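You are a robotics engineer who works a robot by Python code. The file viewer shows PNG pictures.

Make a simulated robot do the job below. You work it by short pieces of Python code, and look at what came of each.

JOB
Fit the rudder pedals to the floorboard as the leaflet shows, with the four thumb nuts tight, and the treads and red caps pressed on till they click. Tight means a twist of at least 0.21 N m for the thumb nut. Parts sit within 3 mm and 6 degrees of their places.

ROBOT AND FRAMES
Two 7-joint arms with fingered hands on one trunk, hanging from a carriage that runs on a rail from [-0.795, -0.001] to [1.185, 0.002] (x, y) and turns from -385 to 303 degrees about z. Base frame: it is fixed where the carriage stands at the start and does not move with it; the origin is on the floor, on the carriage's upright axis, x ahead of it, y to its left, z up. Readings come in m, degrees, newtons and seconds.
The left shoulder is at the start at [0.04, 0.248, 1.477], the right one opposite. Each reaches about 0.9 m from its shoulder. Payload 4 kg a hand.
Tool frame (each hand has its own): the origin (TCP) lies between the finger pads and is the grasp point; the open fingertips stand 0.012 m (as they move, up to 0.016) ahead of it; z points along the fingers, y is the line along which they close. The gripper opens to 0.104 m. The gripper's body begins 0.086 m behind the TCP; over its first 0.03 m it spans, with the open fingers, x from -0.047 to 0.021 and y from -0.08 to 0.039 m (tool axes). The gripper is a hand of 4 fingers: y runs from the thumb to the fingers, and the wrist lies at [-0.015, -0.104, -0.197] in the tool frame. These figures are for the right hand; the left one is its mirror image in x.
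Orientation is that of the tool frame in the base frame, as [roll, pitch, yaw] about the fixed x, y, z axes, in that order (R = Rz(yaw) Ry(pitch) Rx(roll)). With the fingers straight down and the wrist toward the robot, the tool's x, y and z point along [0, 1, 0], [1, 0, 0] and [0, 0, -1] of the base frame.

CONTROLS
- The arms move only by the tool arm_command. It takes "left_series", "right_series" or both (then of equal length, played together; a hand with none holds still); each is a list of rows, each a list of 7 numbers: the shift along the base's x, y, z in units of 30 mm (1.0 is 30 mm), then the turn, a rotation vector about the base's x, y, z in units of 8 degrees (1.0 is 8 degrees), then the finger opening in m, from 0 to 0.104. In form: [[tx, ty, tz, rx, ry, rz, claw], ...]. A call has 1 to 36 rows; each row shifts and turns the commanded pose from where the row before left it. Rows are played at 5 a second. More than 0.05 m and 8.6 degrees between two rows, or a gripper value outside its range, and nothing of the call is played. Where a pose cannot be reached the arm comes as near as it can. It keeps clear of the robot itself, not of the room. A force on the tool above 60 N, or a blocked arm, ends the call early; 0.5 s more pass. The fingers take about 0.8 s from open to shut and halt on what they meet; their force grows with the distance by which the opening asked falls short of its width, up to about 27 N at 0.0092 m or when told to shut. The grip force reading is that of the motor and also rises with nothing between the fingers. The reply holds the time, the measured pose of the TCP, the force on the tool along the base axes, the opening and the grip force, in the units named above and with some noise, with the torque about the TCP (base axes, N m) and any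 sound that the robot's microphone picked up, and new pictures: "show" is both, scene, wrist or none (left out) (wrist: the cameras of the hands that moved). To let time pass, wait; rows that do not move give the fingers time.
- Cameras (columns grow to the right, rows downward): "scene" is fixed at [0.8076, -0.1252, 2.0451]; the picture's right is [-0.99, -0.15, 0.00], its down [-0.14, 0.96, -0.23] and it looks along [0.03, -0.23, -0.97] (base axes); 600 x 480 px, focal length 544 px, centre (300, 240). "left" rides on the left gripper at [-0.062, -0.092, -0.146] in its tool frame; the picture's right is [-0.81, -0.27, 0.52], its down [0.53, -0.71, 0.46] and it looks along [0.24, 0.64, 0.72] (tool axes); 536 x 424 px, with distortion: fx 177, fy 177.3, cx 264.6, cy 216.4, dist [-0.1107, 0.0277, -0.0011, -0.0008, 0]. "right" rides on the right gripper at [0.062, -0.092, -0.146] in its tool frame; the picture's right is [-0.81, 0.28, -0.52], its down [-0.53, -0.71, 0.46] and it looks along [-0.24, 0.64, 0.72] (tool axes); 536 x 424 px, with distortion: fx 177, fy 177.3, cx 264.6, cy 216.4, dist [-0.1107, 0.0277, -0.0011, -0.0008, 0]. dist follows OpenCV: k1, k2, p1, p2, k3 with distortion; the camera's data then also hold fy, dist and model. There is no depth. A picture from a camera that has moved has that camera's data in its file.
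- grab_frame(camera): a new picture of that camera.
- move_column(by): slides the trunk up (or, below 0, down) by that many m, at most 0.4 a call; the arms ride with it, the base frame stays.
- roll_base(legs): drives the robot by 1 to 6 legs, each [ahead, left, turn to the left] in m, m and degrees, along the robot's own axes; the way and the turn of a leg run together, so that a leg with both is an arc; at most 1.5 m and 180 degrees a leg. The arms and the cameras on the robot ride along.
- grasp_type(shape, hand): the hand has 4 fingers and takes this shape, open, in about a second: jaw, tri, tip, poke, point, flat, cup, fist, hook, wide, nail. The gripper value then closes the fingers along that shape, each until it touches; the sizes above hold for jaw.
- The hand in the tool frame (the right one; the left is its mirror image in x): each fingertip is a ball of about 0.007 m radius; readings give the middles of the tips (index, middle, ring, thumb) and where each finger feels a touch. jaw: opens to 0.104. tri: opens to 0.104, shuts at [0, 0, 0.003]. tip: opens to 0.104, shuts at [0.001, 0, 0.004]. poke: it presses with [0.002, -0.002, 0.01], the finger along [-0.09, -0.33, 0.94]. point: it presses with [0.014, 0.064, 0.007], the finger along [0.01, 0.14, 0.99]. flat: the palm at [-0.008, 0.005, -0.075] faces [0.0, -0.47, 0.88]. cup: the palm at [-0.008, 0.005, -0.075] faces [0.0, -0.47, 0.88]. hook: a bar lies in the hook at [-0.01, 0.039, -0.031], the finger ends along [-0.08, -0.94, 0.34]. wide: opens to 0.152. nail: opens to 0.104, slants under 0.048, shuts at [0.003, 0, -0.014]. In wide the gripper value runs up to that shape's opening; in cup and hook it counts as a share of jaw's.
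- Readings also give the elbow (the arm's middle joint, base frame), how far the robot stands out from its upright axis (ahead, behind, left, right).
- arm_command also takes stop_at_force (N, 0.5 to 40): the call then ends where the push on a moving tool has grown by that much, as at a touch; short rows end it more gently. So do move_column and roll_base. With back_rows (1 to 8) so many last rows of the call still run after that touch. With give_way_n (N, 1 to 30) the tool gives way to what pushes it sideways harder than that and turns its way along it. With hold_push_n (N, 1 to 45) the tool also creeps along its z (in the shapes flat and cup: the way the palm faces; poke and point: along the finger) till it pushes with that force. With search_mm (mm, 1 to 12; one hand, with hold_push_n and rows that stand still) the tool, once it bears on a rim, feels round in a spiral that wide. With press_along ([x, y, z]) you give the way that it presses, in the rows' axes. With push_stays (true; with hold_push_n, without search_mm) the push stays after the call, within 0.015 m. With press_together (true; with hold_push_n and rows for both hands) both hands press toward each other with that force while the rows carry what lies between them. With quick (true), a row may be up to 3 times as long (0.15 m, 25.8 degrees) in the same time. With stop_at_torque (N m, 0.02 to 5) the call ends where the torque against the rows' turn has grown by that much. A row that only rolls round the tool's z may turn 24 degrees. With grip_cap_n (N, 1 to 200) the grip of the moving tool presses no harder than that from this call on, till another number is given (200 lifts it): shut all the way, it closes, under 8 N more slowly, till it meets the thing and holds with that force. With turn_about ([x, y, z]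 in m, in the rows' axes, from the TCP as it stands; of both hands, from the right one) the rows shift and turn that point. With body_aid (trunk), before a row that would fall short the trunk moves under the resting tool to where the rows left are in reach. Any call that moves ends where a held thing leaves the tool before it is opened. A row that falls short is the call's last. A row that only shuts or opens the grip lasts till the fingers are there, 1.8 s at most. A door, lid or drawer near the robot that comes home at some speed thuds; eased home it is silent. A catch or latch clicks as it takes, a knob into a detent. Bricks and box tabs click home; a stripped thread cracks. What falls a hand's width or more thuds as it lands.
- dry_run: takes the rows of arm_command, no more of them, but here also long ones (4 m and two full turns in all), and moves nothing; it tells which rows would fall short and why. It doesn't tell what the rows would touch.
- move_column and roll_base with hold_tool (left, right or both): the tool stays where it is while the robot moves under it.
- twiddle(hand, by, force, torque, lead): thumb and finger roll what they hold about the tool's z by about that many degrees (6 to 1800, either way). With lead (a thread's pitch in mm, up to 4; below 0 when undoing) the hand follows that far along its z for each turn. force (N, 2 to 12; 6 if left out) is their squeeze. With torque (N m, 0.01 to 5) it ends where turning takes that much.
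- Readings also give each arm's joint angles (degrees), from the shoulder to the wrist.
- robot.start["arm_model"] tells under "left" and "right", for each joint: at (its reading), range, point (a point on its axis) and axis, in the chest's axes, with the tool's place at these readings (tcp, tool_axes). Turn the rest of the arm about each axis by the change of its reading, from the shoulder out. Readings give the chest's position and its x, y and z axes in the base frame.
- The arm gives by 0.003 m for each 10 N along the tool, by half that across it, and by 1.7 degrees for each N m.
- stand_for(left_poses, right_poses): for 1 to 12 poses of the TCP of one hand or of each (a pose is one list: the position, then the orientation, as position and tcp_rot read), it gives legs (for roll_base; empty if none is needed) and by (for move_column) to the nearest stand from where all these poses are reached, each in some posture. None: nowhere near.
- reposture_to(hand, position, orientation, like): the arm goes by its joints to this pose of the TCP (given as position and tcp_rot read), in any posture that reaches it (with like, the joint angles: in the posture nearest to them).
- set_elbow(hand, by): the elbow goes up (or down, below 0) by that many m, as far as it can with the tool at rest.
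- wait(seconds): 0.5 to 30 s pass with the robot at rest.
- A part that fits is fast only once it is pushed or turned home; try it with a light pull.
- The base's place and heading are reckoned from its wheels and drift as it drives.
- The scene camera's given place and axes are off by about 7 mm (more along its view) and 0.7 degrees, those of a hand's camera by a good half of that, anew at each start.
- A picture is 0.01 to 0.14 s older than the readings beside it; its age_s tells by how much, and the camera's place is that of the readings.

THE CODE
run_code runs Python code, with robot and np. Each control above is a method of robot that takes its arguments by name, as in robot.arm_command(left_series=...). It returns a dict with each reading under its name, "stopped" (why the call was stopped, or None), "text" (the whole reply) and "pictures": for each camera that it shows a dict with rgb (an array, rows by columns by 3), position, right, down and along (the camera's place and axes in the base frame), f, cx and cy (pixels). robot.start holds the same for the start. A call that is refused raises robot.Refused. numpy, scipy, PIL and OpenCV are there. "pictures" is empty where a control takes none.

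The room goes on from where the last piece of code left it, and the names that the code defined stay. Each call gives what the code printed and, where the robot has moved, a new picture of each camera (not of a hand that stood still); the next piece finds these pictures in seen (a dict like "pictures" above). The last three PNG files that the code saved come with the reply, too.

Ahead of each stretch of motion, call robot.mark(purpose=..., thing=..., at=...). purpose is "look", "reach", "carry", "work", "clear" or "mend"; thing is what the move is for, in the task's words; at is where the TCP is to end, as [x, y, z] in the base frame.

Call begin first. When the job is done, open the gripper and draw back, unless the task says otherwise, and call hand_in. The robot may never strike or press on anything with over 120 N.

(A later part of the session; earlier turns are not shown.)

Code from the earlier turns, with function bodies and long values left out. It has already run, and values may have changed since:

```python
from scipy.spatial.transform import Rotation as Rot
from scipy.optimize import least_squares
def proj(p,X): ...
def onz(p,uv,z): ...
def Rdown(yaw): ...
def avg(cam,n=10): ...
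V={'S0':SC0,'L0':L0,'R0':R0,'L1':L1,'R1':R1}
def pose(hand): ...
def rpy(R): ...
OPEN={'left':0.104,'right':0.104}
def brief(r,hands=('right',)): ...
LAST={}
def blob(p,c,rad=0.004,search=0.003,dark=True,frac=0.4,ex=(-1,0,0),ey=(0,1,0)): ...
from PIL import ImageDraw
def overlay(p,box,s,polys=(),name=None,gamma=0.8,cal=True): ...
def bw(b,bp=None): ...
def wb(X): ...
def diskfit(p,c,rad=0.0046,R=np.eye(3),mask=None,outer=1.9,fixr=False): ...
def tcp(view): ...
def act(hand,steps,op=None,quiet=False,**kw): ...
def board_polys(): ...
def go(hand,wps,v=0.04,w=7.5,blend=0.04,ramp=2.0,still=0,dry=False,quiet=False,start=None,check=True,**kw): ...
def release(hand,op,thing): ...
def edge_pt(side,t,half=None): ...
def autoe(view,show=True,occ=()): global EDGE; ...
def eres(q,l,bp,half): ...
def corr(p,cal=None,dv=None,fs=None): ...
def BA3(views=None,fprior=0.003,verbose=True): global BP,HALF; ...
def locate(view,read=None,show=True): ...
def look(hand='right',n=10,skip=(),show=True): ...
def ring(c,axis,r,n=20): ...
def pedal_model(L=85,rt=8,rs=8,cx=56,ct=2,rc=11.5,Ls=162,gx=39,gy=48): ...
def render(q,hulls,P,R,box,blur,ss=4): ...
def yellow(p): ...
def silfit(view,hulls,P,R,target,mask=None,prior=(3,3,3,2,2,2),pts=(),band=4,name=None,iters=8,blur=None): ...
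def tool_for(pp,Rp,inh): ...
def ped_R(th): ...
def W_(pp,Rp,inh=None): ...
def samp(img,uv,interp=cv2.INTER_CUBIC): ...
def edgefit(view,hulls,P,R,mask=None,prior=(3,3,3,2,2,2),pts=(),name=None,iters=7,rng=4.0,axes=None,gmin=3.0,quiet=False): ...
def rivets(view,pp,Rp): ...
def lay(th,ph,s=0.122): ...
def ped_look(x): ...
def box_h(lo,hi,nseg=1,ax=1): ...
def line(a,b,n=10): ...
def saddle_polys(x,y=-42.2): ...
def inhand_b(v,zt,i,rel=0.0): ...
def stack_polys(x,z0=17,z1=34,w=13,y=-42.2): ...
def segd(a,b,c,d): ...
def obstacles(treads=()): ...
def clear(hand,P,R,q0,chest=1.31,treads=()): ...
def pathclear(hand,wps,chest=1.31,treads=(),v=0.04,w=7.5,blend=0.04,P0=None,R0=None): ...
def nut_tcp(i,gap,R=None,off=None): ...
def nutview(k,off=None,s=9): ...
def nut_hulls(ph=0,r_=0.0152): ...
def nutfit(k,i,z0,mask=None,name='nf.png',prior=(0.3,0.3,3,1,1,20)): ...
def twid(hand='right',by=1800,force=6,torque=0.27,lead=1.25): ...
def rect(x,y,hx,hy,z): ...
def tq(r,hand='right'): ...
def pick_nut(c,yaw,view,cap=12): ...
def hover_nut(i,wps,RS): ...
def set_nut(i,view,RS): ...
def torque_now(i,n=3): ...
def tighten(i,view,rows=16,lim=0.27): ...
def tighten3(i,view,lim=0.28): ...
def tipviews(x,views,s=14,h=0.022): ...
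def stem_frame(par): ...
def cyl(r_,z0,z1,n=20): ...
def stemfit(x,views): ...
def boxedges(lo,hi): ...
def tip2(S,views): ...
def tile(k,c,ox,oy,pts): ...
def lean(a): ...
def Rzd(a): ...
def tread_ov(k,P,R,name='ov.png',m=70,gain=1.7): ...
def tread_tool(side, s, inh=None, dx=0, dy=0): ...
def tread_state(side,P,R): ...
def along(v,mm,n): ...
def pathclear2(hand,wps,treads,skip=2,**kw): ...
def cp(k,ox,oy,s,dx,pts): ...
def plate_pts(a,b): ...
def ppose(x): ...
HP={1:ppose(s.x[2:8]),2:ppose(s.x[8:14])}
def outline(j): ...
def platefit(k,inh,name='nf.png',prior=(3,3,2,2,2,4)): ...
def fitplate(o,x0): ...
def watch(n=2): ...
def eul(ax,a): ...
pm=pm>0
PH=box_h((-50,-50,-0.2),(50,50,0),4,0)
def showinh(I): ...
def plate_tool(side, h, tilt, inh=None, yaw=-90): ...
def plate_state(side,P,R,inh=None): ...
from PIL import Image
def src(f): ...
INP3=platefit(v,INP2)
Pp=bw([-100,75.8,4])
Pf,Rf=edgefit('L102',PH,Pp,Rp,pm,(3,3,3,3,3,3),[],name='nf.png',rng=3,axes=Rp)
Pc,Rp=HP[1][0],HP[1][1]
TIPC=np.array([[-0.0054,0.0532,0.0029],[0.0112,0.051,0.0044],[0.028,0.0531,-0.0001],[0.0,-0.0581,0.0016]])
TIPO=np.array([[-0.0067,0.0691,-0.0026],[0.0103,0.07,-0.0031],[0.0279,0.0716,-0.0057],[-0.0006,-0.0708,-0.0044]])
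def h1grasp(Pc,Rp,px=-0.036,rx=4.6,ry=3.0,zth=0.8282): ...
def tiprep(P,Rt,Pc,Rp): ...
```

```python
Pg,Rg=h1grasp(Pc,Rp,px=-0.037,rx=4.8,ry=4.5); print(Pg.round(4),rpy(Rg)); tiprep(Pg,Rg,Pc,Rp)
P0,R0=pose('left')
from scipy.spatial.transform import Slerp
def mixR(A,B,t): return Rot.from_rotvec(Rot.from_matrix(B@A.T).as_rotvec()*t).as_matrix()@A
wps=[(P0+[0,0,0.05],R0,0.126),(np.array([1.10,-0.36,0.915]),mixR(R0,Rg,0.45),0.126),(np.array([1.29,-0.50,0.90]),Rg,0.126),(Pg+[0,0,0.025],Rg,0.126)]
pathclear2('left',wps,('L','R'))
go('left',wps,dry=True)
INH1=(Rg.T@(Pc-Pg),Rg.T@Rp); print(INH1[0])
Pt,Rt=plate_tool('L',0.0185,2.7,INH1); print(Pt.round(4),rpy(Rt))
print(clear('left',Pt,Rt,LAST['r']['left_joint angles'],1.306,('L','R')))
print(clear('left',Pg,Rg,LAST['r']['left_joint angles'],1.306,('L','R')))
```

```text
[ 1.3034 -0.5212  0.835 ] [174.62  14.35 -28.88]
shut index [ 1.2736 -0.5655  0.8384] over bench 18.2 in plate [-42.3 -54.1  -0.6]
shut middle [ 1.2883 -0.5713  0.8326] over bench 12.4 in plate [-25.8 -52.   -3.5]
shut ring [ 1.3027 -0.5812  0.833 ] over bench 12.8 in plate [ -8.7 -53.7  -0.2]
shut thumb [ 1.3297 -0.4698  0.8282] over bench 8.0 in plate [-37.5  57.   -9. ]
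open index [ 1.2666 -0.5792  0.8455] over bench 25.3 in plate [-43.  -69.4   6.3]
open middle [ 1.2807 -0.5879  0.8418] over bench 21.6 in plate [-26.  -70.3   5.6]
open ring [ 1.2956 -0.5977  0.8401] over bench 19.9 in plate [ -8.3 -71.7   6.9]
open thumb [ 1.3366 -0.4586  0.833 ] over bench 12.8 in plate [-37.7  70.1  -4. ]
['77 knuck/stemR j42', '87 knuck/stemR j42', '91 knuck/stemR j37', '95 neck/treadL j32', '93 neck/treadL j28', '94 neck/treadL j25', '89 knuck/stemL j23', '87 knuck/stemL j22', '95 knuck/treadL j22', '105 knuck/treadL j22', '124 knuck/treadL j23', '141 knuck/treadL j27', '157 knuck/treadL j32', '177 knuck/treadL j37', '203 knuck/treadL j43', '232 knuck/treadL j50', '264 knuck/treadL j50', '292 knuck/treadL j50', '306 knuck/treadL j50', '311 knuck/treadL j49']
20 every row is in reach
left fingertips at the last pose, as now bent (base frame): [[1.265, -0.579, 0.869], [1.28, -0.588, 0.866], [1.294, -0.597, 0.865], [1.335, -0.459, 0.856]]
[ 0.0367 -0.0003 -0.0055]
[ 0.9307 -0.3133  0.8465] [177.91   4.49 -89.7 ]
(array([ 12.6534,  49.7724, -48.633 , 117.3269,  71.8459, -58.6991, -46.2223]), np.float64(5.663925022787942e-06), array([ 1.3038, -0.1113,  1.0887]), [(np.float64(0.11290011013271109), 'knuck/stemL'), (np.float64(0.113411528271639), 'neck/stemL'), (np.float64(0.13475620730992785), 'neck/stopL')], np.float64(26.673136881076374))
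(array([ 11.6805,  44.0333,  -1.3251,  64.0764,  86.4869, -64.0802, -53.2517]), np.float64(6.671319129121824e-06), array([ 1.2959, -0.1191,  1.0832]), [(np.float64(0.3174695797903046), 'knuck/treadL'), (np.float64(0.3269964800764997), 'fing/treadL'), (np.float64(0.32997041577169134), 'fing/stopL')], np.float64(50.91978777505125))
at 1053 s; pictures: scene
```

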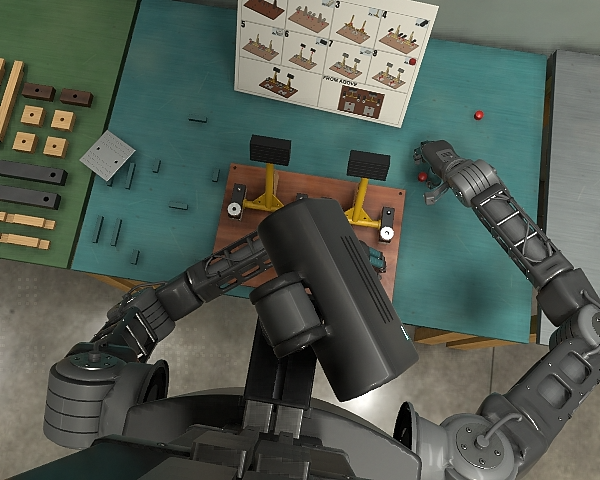

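```python
robot.mark(purpose='reach',thing='heel plate',at=[float(x) for x in Pg+[0,0,0.025]])
r=go('left',wps,still=1)
v=look('left',6)
polys=[np.array([Pc+Rp@np.array([a,b,0])*0.05 for a,b in [(-1,-1),(-1,1),(1,1),(1,-1),(-1,-1)]])]+[Pc+Rp@np.array([s*0.032,0,0]) for s in (-1,1)]
overlay(V[v],(190,140,370,320),5,polys,'z.png')
```

```text
t=1057.0 stopped=None
 left: pos [1.3008, -0.521, 0.8586] rot [174.4, 14.7, -28.9] F [-0.3, -1.0, 0.0] T [-0.01, -0.06, -0.02] open 0.1209 grip 0.0 q [10.8, 48.1, -4.0, 68.2, 90.2, -62.8, -49.5]
   left joints allow a turn about the tool's z of: [50.0, -190.0]
 chest z 1.3058
L103 dv [ 0.15 -0.16  0.03] [-0.  0. -0.] sd [0.44 0.33 0.35] res {'TL': [-0.0, -0.0]} {} edges 6 0.18
at 1057 s; pictures: scene, left, z.png
```

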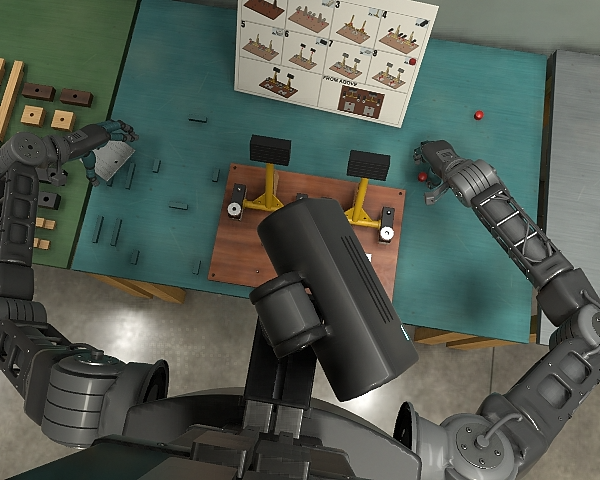

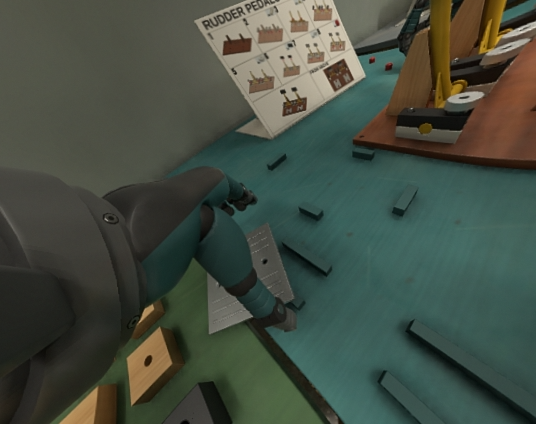

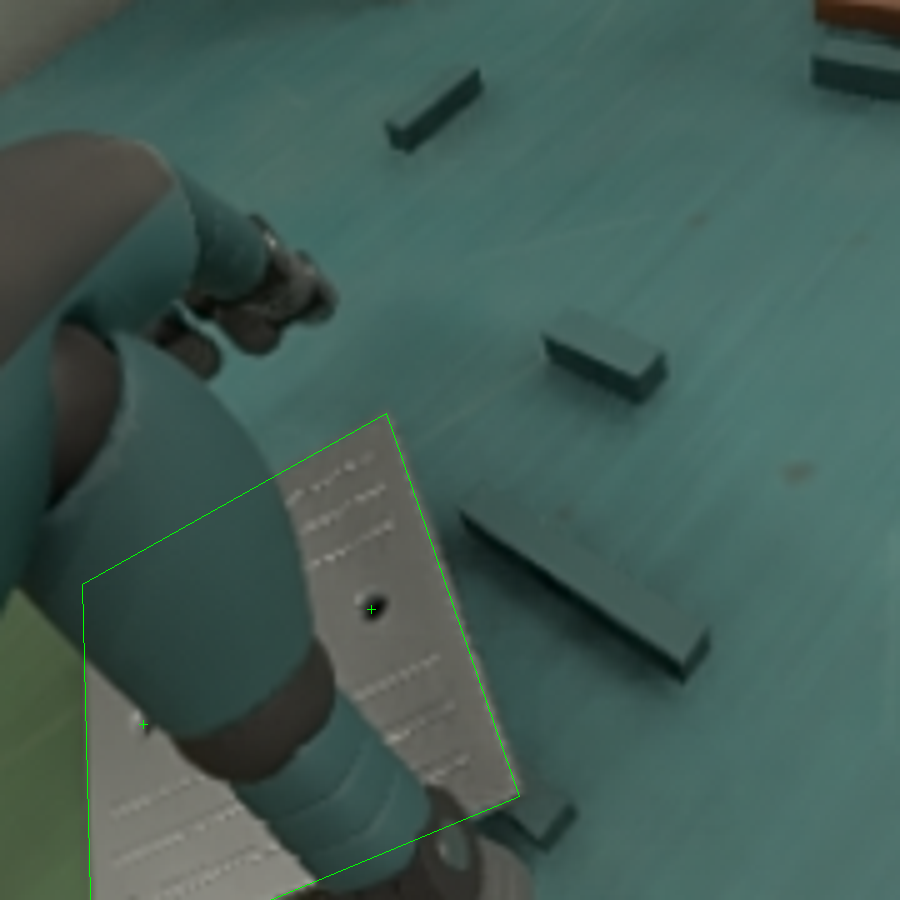

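```python
P,R=tcp('L103')
# mask for open hand: union of old mask and hand-drawn thumb region
m=Image.new('L',(536,424),0); d=ImageDraw.Draw(m)
d.polygon([(0,150),(225,160),(262,190),(258,212),(240,222),(249,236),(256,262),(262,278),(280,294),(300,312),(300,336),(245,326),(232,300),(200,272),(170,330),(0,424)],fill=255)
pmo=np.array(m)>0
pts=[]
c=Pc+Rp@np.array([-0.032,0,0]); b=blob(V['L103'],c,0.00375,0.004,ex=Rp[:,0],ey=Rp[:,1])[0]; dd=diskfit(V['L103'],b,0.00375,R=Rp,outer=1.7); print(dd)
Pf,Rf=edgefit('L103',PH,Pc,Rp,pmo,(3,3,1,1,1,3),[],name='nf.png',rng=3,axes=Rp); print(Pf.round(4),rpy(Rf))
q=corr(V['L103'])
for nm,(u,vv),z in [('rail2 end bottom +x',(547,850),0.8202),('rail2 end bottom -x',(574,822),0.8202),('rail2 top +x',(541,838),0.8302),('rail2 top -x',(577,805),0.8302),('rail1 bottom +x',(683,681),0.8202),('rail1 top +x',(686,668),0.8302)]:
    print(nm,onz(q,(190+u/5,140+vv/5),z).round(4))
overlay(V['L103'],(265,285,320,335),16,[],'z.png',gamma=0.6)
```

```text
(array([ 1.3077, -0.5227,  0.8368]), np.float64(5.808033650532595), np.float64(-73.35899284952237), np.float64(0.08091994287178468))
fit [-1.18  0.02  0.59 -0.19 -0.24 -0.15] sd [0.14 0.19 0.31 0.28 0.25 0.14] mad 0.11 bias -0.0 n 186
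[ 1.3352 -0.5377  0.832 ] [ -0.79   9.6  -28.98]
rail2 end bottom +x [ 1.3195 -0.4661  0.8202]
rail2 end bottom -x [ 1.312  -0.4655  0.8202]
rail2 top +x [ 1.3192 -0.4656  0.8302]
rail2 top -x [ 1.3103 -0.4644  0.8302]
rail1 bottom +x [ 1.2756 -0.4663  0.8202]
rail1 top +x [ 1.2761 -0.4646  0.8302]
at 1057 s; pictures: nf.png, z.png
```

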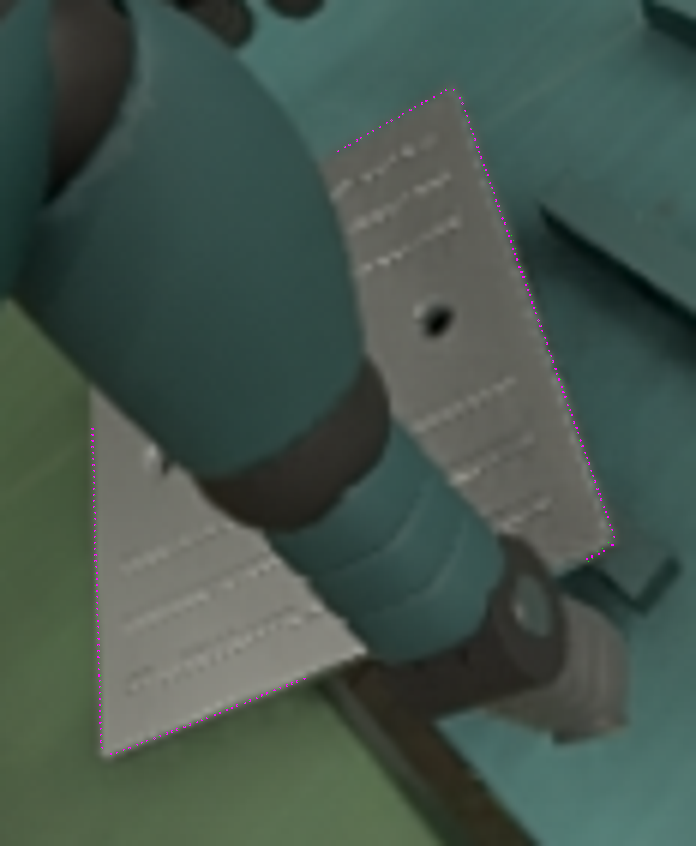

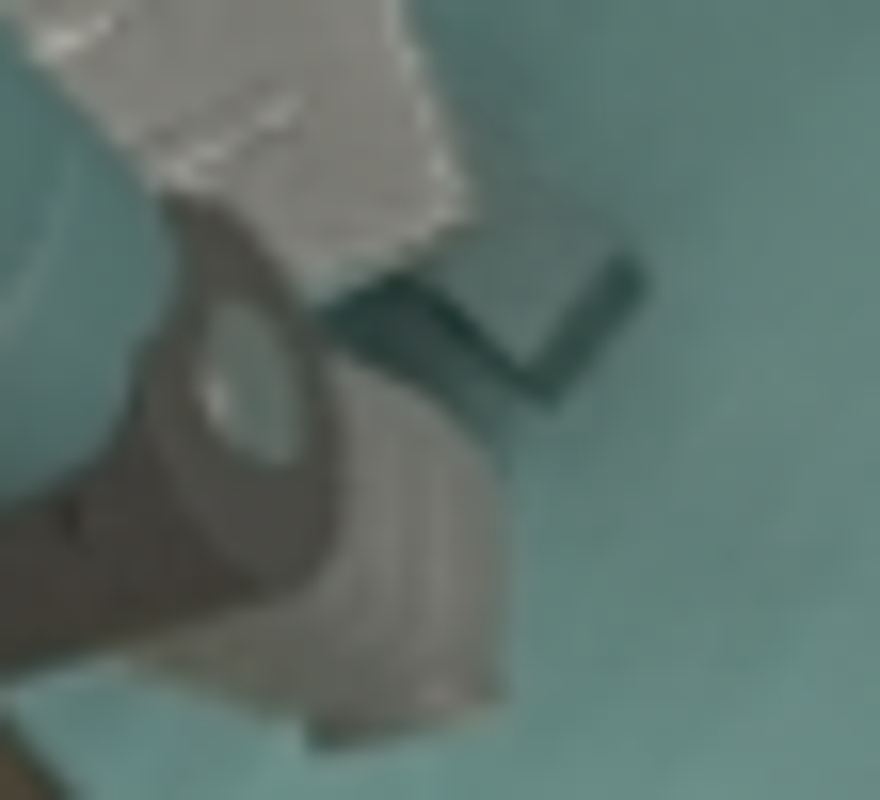

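```python
Pc=(Pf+np.array([0,0,-0.0003])); Rp=Rf
Pg,Rg=h1grasp(Pc,Rp,px=-0.0352,rx=4.8,ry=4.5); print(Pg.round(4),rpy(Rg))
robot.mark(purpose='reach',thing='heel plate',at=[float(x) for x in Pg])
r=go('left',[(Pg+[0,0,0.008],Rg,0.126),(Pg,Rg,0.116)],v=0.008,blend=0.005,still=1,start='L103',stop_at_force=3)
v=look('left',6)
P,R=tcp(v); print(P.round(4),rpy(R),'err',((P-Pg)*1000).round(1))
Pf2,Rf2=edgefit(v,PH,Pc,Rp,pmo|pm,(3,3,1,1,1,3),[],name='nf.png',rng=3,axes=Rp); print(Pf2.round(4),rpy(Rf2))
tiprep(P,R,Pf2,Rf2); print(r['left_fingertips'])
```

```text
[ 1.3041 -0.5214  0.8352] [174.4   14.1  -29.05]
t=1058.9 stopped=None
 left: pos [1.3051, -0.5211, 0.8351] rot [174.3, 13.9, -28.8] F [-0.5, 0.4, 0.2] T [0.02, 0.02, -0.02] open 0.1127 grip 0.0 q [11.8, 46.2, -4.6, 64.3, 89.8, -61.7, -53.4]
   left joints allow a turn about the tool's z of: [40.0, -180.0]
 chest z 1.3058
L104 dv [-0.2  -0.68  0.07] [-0.01  0.01  0.02] sd [0.46 0.38 0.39] res {'TL': [0.0, 0.1]} {} edges 6 0.18
[ 1.3053 -0.5216  0.8359] [174.38  13.86 -28.93] err [ 1.2 -0.2  0.6]
fit [ 0.35  0.    0.51  0.11 -0.05 -0.22] sd [0.22 0.2  0.51 0.36 0.33 0.18] mad 0.1 bias 0.02 n 158
[ 1.3356 -0.5379  0.8321] [ -0.72   9.55 -29.2 ]
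shut index [ 1.2755 -0.5659  0.8394] over bench 19.2 in plate [-39.5 -53.8   0.1]
shut middle [ 1.2902 -0.5717  0.8338] over bench 13.6 in plate [-23.1 -51.6  -2.9]
shut ring [ 1.3046 -0.5816  0.8343] over bench 14.1 in plate [ -6.  -53.2   0.5]
shut thumb [ 1.3317 -0.4703  0.8288] over bench 8.6 in plate [-35.3  57.2  -8.6]
open index [ 1.2684 -0.5795  0.8465] over bench 26.3 in plate [-40.2 -69.1   7. ]
open middle [ 1.2826 -0.5883  0.843 ] over bench 22.8 in plate [-23.2 -69.9   6.3]
open ring [ 1.2975 -0.5981  0.8415] over bench 21.3 in plate [ -5.4 -71.2   7.7]
open thumb [ 1.3386 -0.459   0.8335] over bench 13.3 in plate [-35.6  70.4  -3.7]
[[-0.0058, 0.0609, 0.0017], [0.0111, 0.0649, 0.0007], [0.0279, 0.0662, -0.0026], [0.0005, -0.0657, -0.0022]]
at 1059 s; pictures: scene, left, nf.png
```

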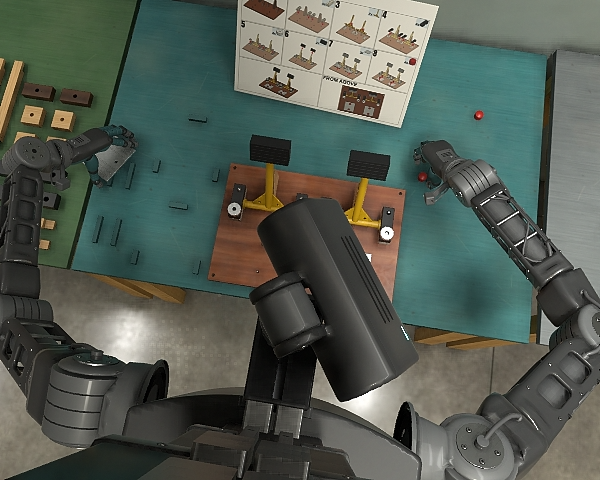

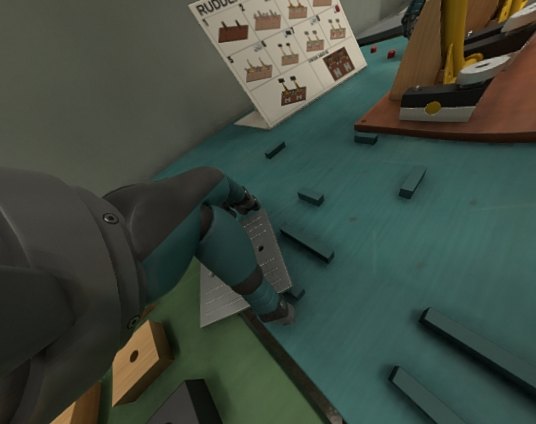

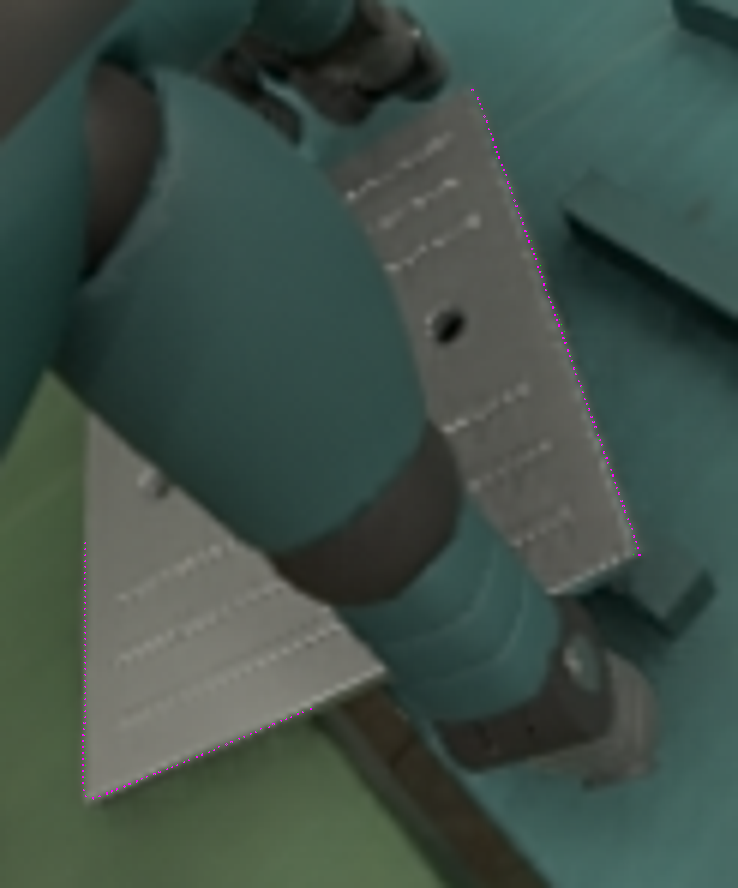

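```python
robot.mark(purpose='reach',thing='heel plate',at=[float(x) for x in Pg])
rows=[[-0.9/30,0.5/30,-1.5/30,0,0,0,0.110],[0,0,0,0,0,0,0.100],[0,0,0,0,0,0,0.078],[0,0,0,0,0,0,0.078]]
r=robot.arm_command(left_series=rows,grip_cap_n=200); OPEN['left']=0.078; LAST['r']=r; brief(r,('left',)); print(r['left_fingertips'])
v=look('left',6); P,R=tcp(v)
INH=platefit(v,(R.T@(Pf2-P),R.T@Rf2))
print('plate',(P+R@INH[0]).round(4),rpy(R@INH[1]))
for t in r['left_fingertips']: print((INH[1].T@(np.array(t)-INH[0])*1000).round(1))
```

```text
t=1060.6 stopped=None
 left: pos [1.3056, -0.5212, 0.8358] rot [174.2, 13.8, -28.8] F [0.0, -0.6, 2.5] T [-0.02, -0.02, -0.02] open 0.0926 grip 27.7 q [11.6, 46.2, -4.6, 64.4, 89.7, -61.5, -53.4]
   left_mean force: [0.45, 0.36, 2.13]
   left_touch: [[-0.0055, 0.049, 0.0005], [0.0113, 0.0487, 0.0017], [0.0283, 0.0506, 0.0001], [-0.0015, -0.0515, -0.0053]]
   right_mean force: [-0.03, 0.16, -0.16]
   left joints allow a turn about the tool's z of: [40.0, -180.0]
 chest z 1.3058
[[-0.0064, 0.0534, 0.0031], [0.0104, 0.0533, 0.0036], [0.0284, 0.0536, 0.0002], [0.0002, -0.0565, 0.0014]]
L105 dv [1.2  0.52 0.51] [ 0. -0.  0.] sd [0.55 0.37 0.38] res {'TL': [-0.0, 0.1]} {} edges 6 0.16
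hole -1 [ 3.4 -2.  -3.1] [  5.51 -66.58   0.12]
fit [ 1.72  0.48  0.22 -2.02 -3.35 -0.1 ] sd [0.12 0.13 0.26 0.38 0.2  0.14] mad 0.14 bias 0.04 n 181
L105 plate in tool [35.83 -0.29 -5.51] [ 3.   -7.47 -0.85]
plate [ 1.3373 -0.5383  0.832 ] [ -2.74   6.2  -29.2 ]
[-42.  -54.5  -0.3]
[-25.4 -54.3  -3. ]
[ -7.1 -54.2  -1.9]
[-37.2  55.4  -5.1]
at 1061 s; pictures: scene, left, nf.png
```

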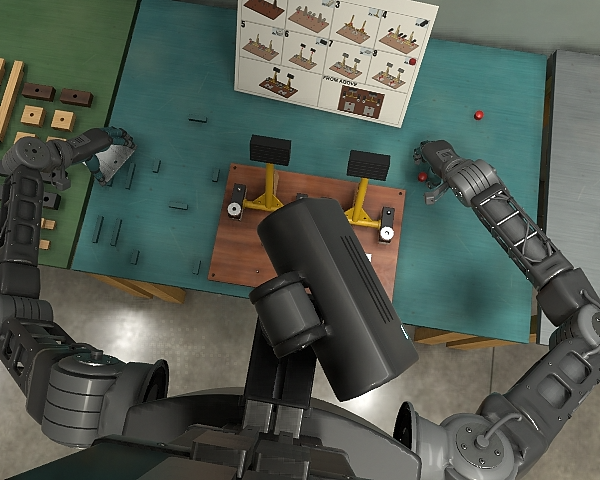

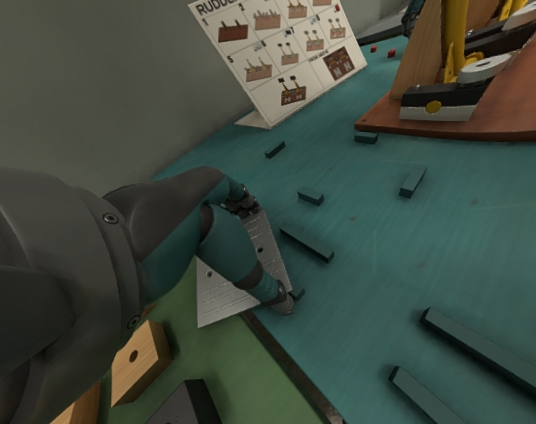

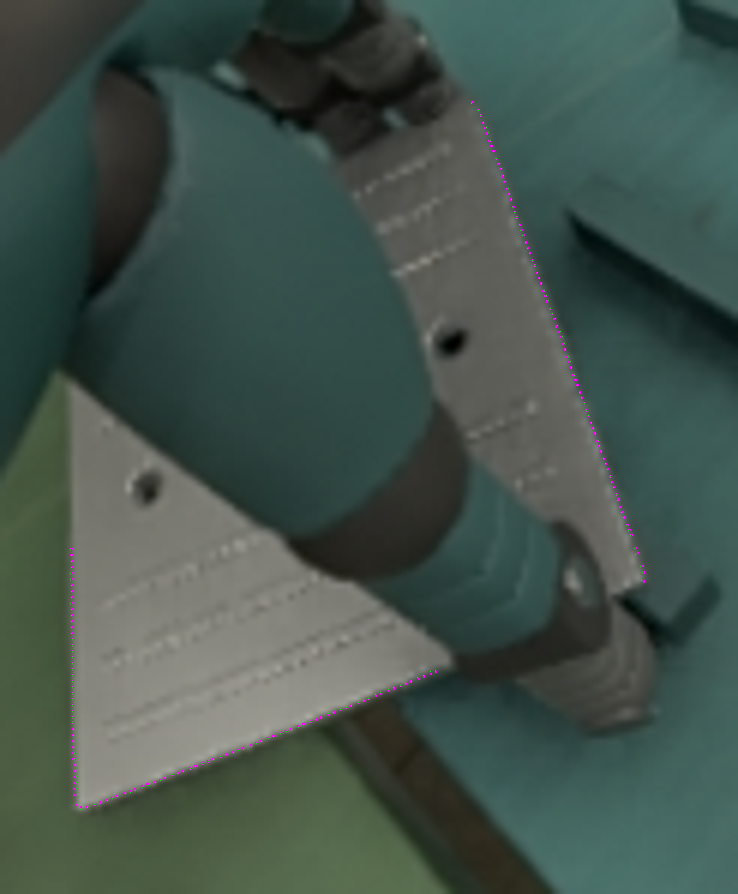

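```python
P,R=pose('left')
robot.mark(purpose='carry',thing='heel plate',at=[float(P[0]),float(P[1]),float(P[2]+0.005)])
r=act('left',[(0,0,1.5),(0,0,2),(0,0,2),(0,0,0),(0,0,0)])
print(r['left_fingertips'])
v=look('left',4); P,R=tcp(v)
INH2=platefit(v,INH); print('plate',(P+R@INH2[0]).round(4),rpy(R@INH2[1]))
for t in r['left_fingertips']: print((INH2[1].T@(np.array(t)-INH2[0])*1000).round(1))
watch(2)
```

```text
t=1061.8 stopped=None
 left: pos [1.3054, -0.5192, 0.839] rot [174.3, 13.9, -28.8] F [0.0, -1.2, -0.5] T [-0.01, 0.02, 0.0] open 0.0925 grip 27.4 q [11.5, 46.5, -4.4, 65.0, 89.7, -61.8, -52.8]
   left_mean force: [-0.14, -0.19, -1.23]
   left_touch: [[-0.0057, 0.0486, 0.0016], [0.0104, 0.0492, 0.0032], [0.0277, 0.05, -0.0009], [0.0002, -0.051, -0.0041]]
   right_mean force: [-0.3, 0.21, 0.07]
   left joints allow a turn about the tool's z of: [40.0, -180.0]
 chest z 1.3058
[[-0.0064, 0.0534, 0.0031], [0.0104, 0.0533, 0.0036], [0.0274, 0.0537, -0.0004], [0.0002, -0.0565, 0.0014]]
L106 dv [0.11 0.6  0.19] [-0.01  0.01  0.  ] sd [0.45 0.42 0.35] res {'TL': [-0.1, -0.1]} {} edges 6 0.14
hole -1 [ 4.1 -0.9 -1.4] [  6.   -61.95   0.12]
fit [-0.12 -0.42 -1.47 -0.81  2.54 -0.54] sd [0.15 0.15 0.34 0.36 0.23 0.16] mad 0.13 bias -0.01 n 175
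L106 plate in tool [35.9   0.06 -4.01] [ 2.24 -4.92 -1.37]
plate [ 1.3368 -0.5378  0.8346] [ -3.62   8.77 -29.89]
[-41.4 -54.5  -1.4]
[-24.7 -54.1  -3.4]
[ -7.4 -53.9  -0.8]
[-37.5  55.5  -4.5]
1062.3 [1.3053, -0.5193, 0.839] F [0.28, 0.06, -0.95] T [0.04, 0.05, 0.0] 0.0927 26.9 [[-0.0068, 0.0493, 0.0009], [0.0107, 0.0487, 0.0035], [0.0281, 0.0493, -0.0006], [-0.0008, -0.0507, -0.0041]]
1062.8 [1.3052, -0.5193, 0.839] F [0.04, -0.33, -0.88] T [0.03, 0.04, -0.01] 0.0927 26.8 [[-0.0058, 0.0488, 0.0006], [0.0106, 0.0482, 0.0034], [0.0281, 0.0498, -0.0001], [-0.0011, -0.0509, -0.0046]]
at 1063 s; pictures: scene, left, nf.png
```

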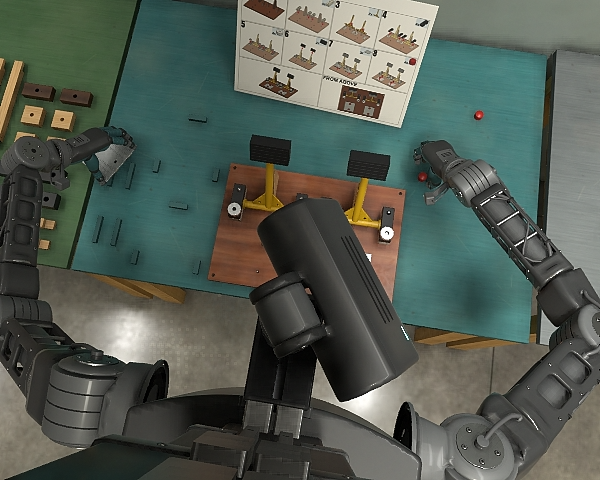

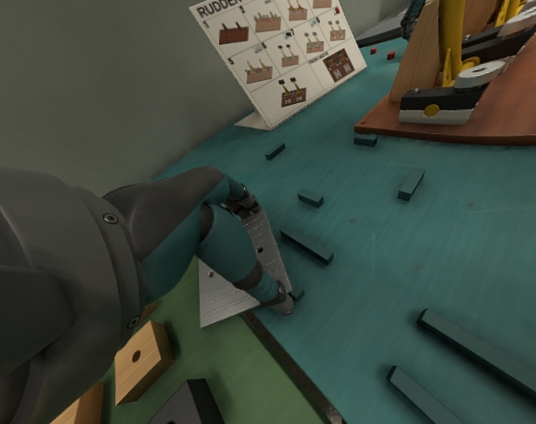

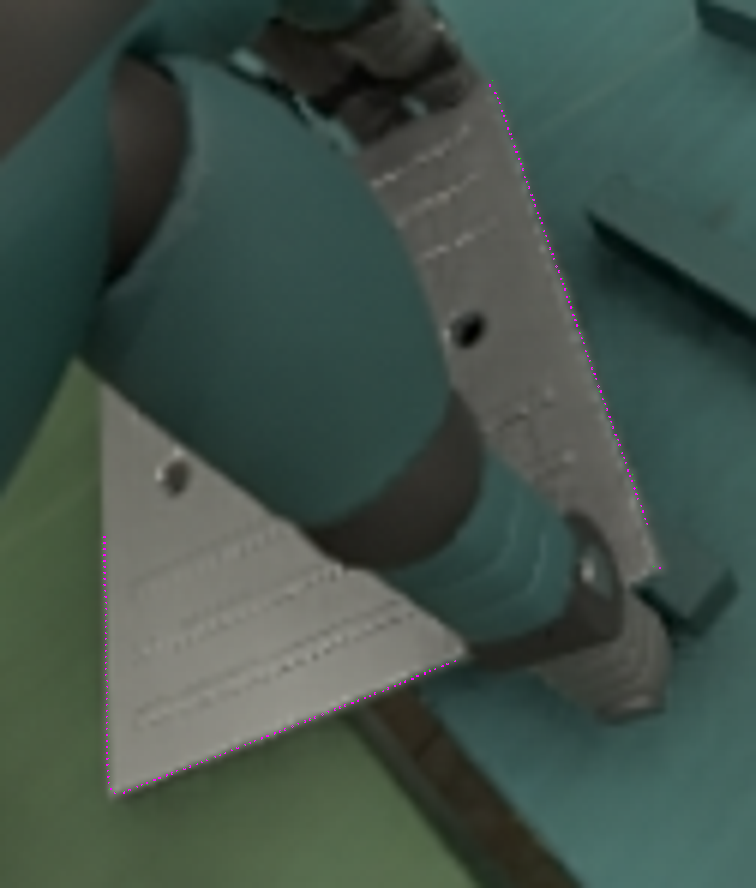

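```python
def inh_now(inh,n=4):
    v=look('left',n); P,R=tcp(v); o=platefit(v,inh); print('plate',(P+R@o[0]).round(4),rpy(R@o[1]))
    print('tips in plate',[(o[1].T@(np.array(t)-o[0])*1000).round(1).tolist() for t in LAST['r']['left_fingertips']]); return v,o
v,INH3=inh_now(INH2,6)
```

```text
L107 dv [0.15 0.47 0.16] [-0.01  0.    0.01] sd [0.45 0.41 0.34] res {'TL': [-0.0, 0.0]} {} edges 6 0.12
hole -1 [ 4.1 -1.  -1.3] [  5.93 -62.35   0.12]
fit [-0.03  0.17  0.    0.11  0.09 -0.01] sd [0.18 0.14 0.35 0.43 0.21 0.17] mad 0.11 bias 0.0 n 175
L107 plate in tool [35.88 -0.11 -4.02] [ 2.35 -4.83 -1.38]
plate [ 1.3367 -0.5378  0.8345] [ -3.54   8.88 -29.91]
tips in plate [[-41.3, -54.7, -1.4], [-24.6, -54.2, -3.3], [-7.4, -54.1, -0.7], [-37.4, 55.3, -4.6]]
at 1063 s; pictures: nf.png
```

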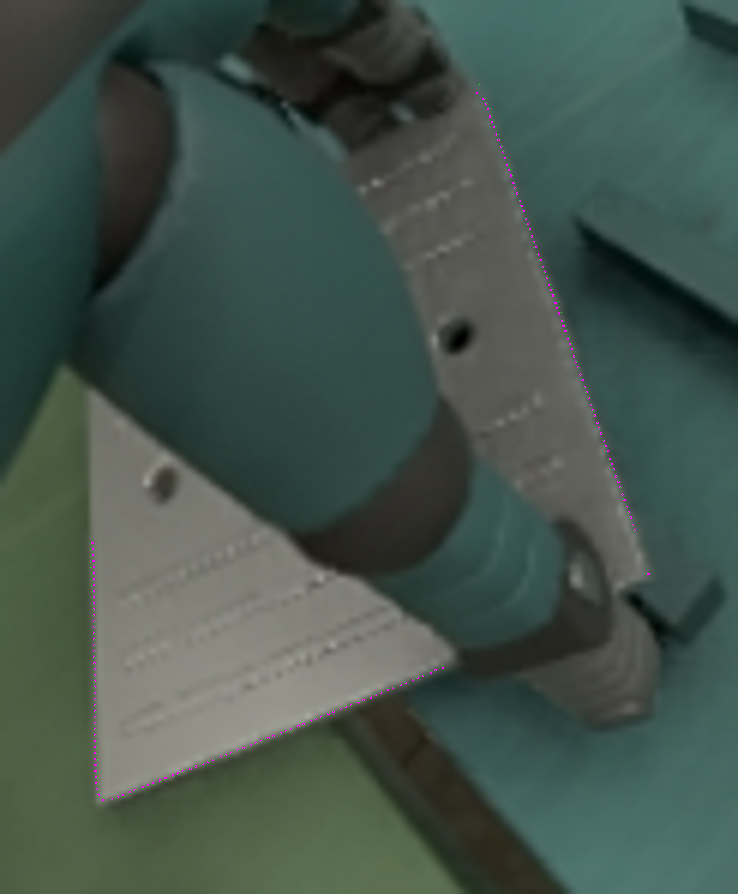

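```python
P,R=tcp('L107')
Rt=Rzd(-30)@INH3[1].T
robot.mark(purpose='carry',thing='heel plate',at=[float(P[0]),float(P[1]),float(P[2]+0.008)])
r=go('left',[(P+[0,0,0.008],Rt,None)],v=0.003,w=3,still=2,start='L107')
v,INH4=inh_now(INH3,6)
watch(2)
v,INH5=inh_now(INH4,6)
```

```text
t=1064.3 stopped=stopped in row 6 (left hand): the held thing left the tool; the commanded pose is now the measured one
 left: pos [1.3045, -0.5215, 0.8503] rot [177.7, 7.3, -28.7] F [-0.3, -1.0, 0.7] T [0.06, 0.0, 0.0] open 0.0982 grip 0.1 q [9.0, 49.4, -6.0, 72.9, 83.3, -58.3, -46.5]
   left joints allow a turn about the tool's z of: [60.0, -190.0]
   stopped in row 6 (left hand): the held thing left the tool; the commanded pose is now the measured one
 chest z 1.3057
L108 dv [ 0.33 -0.26 -0.22] [-0.01 -0.01  0.02] sd [0.46 0.42 0.35] res {'TL': [-0.3, 0.0]} {} edges 6 0.14
hole -1 [-6.8  2.2 -0.3] [ 11.05 -12.67   0.39]
fit [-9.11 -3.81 -3.35  2.09 -5.77  7.63] sd [0.34 0.76 1.12 0.75 1.11 0.53] mad 0.7 bias -0.15 n 168
L108 plate in tool [27.    3.33  0.24] [  4.05 -10.77   6.23]
plate [ 1.3267 -0.5382  0.8467] [  2.03  -3.48 -22.44]
tips in plate [[-37.7, -39.1, 5.8], [-20.3, -41.1, 2.8], [-3.7, -41.9, 3.9], [-18.7, 67.0, 1.5]]
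1065.1 [1.3043, -0.5218, 0.8504] F [0.01, -0.3, 0.24] T [0.0, -0.01, -0.02] 0.0771 0.0 None
1065.6 [1.3043, -0.5218, 0.8504] F [0.39, 0.05, 0.06] T [-0.01, -0.02, 0.0] 0.0768 0.0 None
L109 dv [ 0.27 -0.28 -0.2 ] [-0.   -0.01  0.01] sd [0.47 0.39 0.35] res {'TL': [-0.3, 0.1]} {} edges 6 0.13
hole -1 [3.4 6.5 4.9] [ 10.04 -12.42   0.4 ]
fit [ 7.    0.77  3.03  3.83  1.37 -2.65] sd [0.13 0.43 0.62 0.72 0.67 0.25] mad 0.91 bias -0.39 n 174
L109 plate in tool [33.19  2.1  -4.1 ] [ 8.02 -9.09  3.99]
plate [ 1.3331 -0.5402  0.8501] [  5.97  -1.93 -24.99]
tips in plate [[-42.9, -41.7, 4.4], [-25.3, -43.1, 2.0], [-8.4, -44.1, 2.6], [-31.3, 49.7, -8.4]]
at 1066 s; pictures: scene, left, nf.png
```

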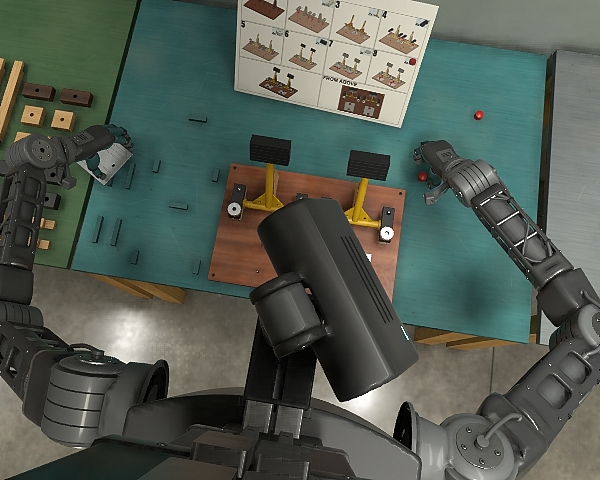

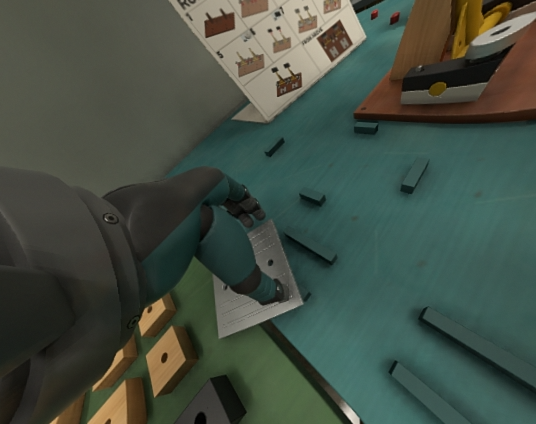

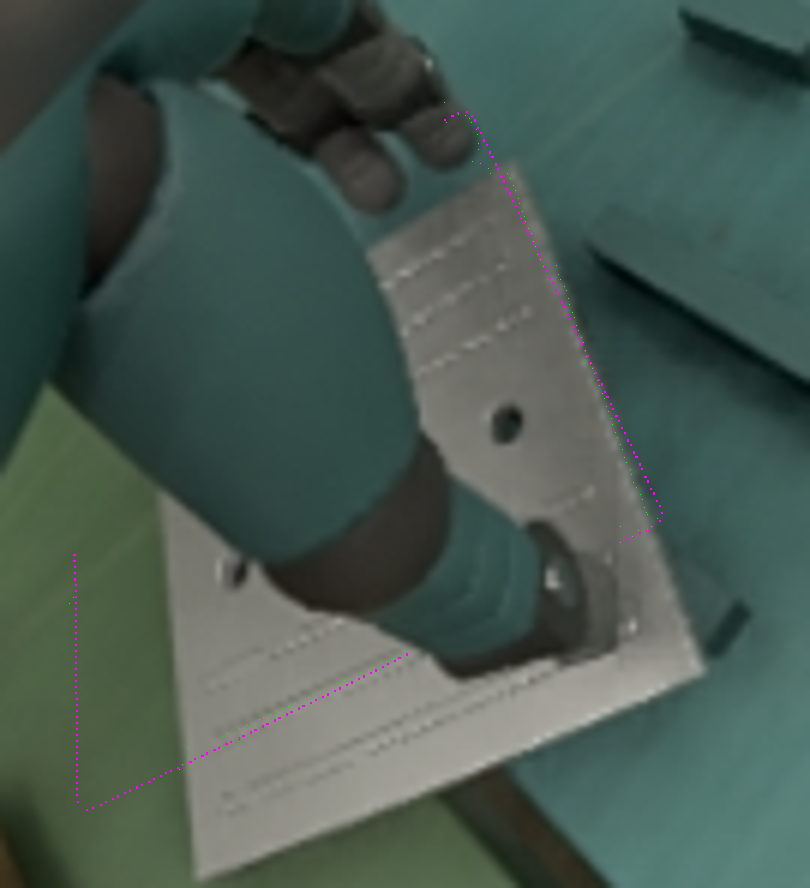

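```python
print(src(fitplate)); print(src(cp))
overlay(V['L109'],(195,195,335,345),7,[],'z.png')
s=avg('scene',4) if False else None
```

```text
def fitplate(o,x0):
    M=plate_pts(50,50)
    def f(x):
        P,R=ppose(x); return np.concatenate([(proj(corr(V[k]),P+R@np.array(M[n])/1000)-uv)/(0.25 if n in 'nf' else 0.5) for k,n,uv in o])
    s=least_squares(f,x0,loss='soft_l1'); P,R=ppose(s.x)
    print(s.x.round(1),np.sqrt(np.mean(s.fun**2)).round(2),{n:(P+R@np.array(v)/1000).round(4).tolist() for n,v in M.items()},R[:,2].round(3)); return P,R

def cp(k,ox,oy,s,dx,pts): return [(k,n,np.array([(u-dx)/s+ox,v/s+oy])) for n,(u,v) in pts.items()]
at 1066 s; pictures: z.png
```

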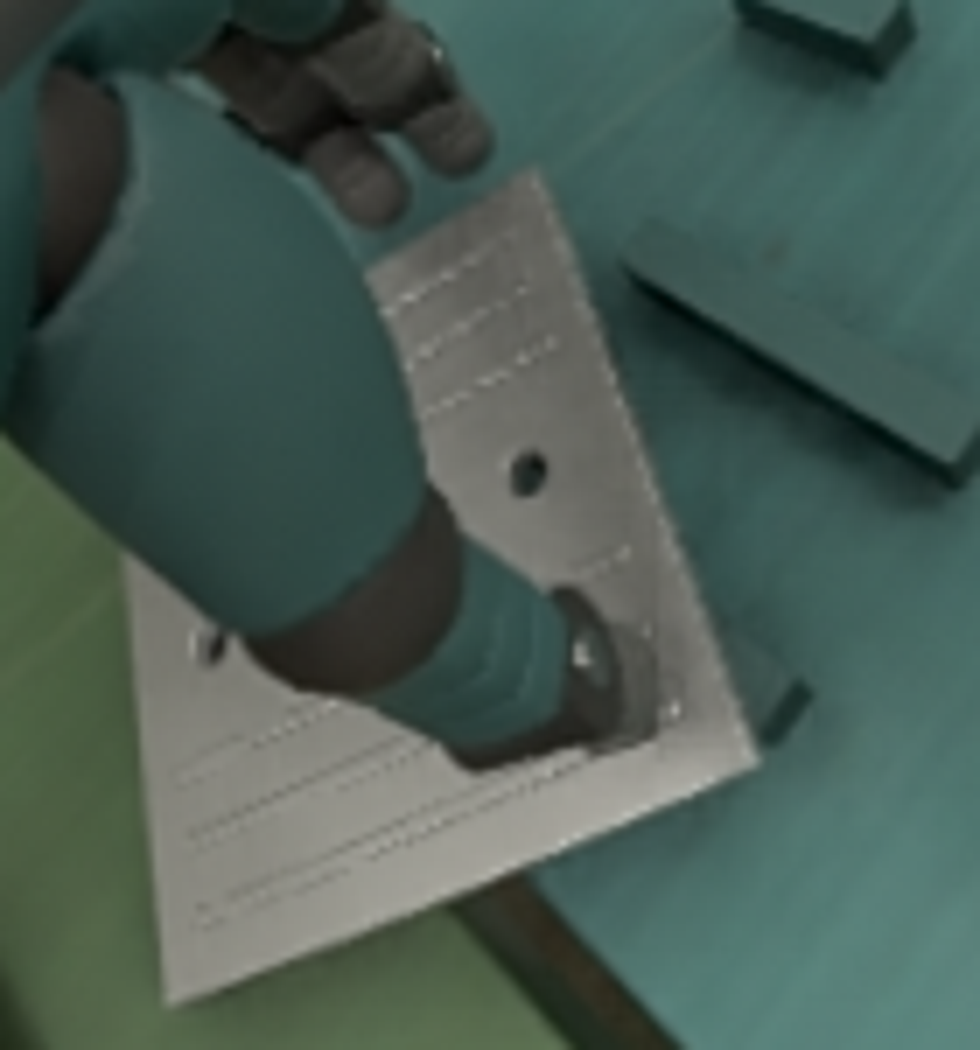

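```python
print(plate_pts(50,50)); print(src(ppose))
o=cp('L109',195,195,7,0,{'A':(535,165),'B':(763,765),'C':(167,1008),'n':(527,473),'f':(207,643)})
M=plate_pts(50,50)
def fit2(o,P0,R0,M):
    def pose_(x): return P0+x[:3]/1000, Rot.from_rotvec(np.radians(x[3:])).as_matrix()@R0
    def f(x):
        P,R=pose_(x); return np.concatenate([(proj(corr(V[k]),P+R@np.array(M[n])/1000)-uv) for k,n,uv in o])
    s=least_squares(f,np.zeros(6)); print(np.round(s.fun,2)); return pose_(s.x)
M={'A':(-50,-50,0),'B':(-50,50,0),'C':(50,50,0),'D':(50,-50,0),'n':(-32,0,0),'f':(32,0,0)}
Pn,Rn=fit2(o,Pc,Rp,M); print(Pn.round(4),rpy(Rn))
m=Image.new('L',(536,424),0); d=ImageDraw.Draw(m)
d.polygon([(0,150),(225,160),(262,190),(268,218),(250,230),(258,262),(280,276),(292,290),(290,304),(255,308),(212,280),(170,330),(0,424)],fill=255)
pm3=np.array(m)>0
Pn,Rn=edgefit('L109',PH,Pn,Rn,pm3,(3,3,2,2,2,3),[],name='nf.png',rng=3,axes=Rn); print(Pn.round(4),rpy(Rn))
for k,vv in M.items(): print(k,(Pn+Rn@np.array(vv)/1000).round(4))
```

```text
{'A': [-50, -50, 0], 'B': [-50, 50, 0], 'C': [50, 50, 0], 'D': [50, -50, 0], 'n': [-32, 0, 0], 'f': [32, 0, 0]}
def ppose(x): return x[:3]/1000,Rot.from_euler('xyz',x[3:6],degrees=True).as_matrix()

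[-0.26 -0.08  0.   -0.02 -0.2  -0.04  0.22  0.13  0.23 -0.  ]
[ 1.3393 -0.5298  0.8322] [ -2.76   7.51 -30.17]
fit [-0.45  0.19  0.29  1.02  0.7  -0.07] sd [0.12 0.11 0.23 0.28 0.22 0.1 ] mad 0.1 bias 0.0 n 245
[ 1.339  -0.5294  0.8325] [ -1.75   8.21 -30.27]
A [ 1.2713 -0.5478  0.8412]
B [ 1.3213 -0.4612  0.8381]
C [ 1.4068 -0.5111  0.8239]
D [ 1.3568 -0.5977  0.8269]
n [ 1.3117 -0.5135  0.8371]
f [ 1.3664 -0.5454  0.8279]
at 1066 s; pictures: nf.png
```

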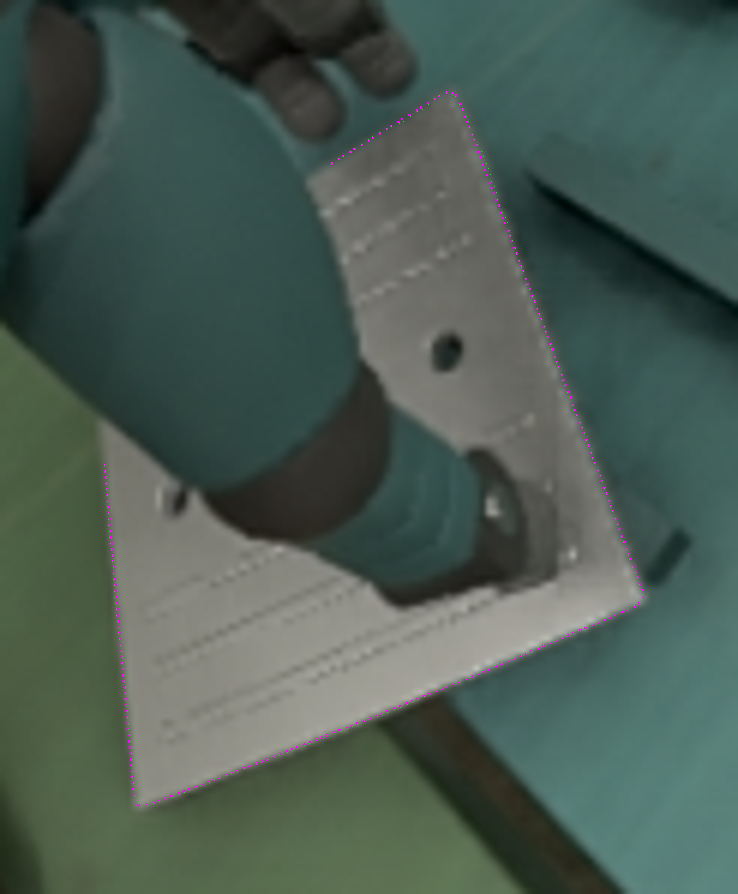

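```python
ks=['L89','L90','L93','L94','L95','L96','L101','L102','L104','L105','L107','L109']
W=Image.new('RGB',(4*300,3*330))
for i,k in enumerate(ks):
    I=overlay(V[k],(245,270,305,336),5,[],gamma=0.6); ImageDraw.Draw(I).text((3,3),k,fill=(255,255,0)); W.paste(I,((i%4)*300,(i//4)*330))
W.save('z.png')
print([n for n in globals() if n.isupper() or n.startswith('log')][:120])
```

```text
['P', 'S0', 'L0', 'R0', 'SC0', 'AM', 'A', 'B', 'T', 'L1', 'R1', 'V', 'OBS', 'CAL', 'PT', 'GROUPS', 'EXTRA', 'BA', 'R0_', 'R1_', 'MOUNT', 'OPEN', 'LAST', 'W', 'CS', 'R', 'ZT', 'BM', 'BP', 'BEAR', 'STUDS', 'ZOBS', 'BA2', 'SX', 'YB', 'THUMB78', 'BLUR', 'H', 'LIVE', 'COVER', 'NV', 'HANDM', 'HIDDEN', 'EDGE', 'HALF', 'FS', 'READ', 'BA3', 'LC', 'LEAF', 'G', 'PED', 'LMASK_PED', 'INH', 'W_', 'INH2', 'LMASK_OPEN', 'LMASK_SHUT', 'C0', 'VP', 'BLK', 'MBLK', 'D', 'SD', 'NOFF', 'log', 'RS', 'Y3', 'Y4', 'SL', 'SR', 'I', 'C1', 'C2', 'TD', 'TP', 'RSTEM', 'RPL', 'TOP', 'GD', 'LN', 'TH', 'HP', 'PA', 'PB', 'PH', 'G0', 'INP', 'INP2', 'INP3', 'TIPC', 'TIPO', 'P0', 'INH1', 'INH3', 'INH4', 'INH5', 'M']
at 1066 s; pictures: z.png
```

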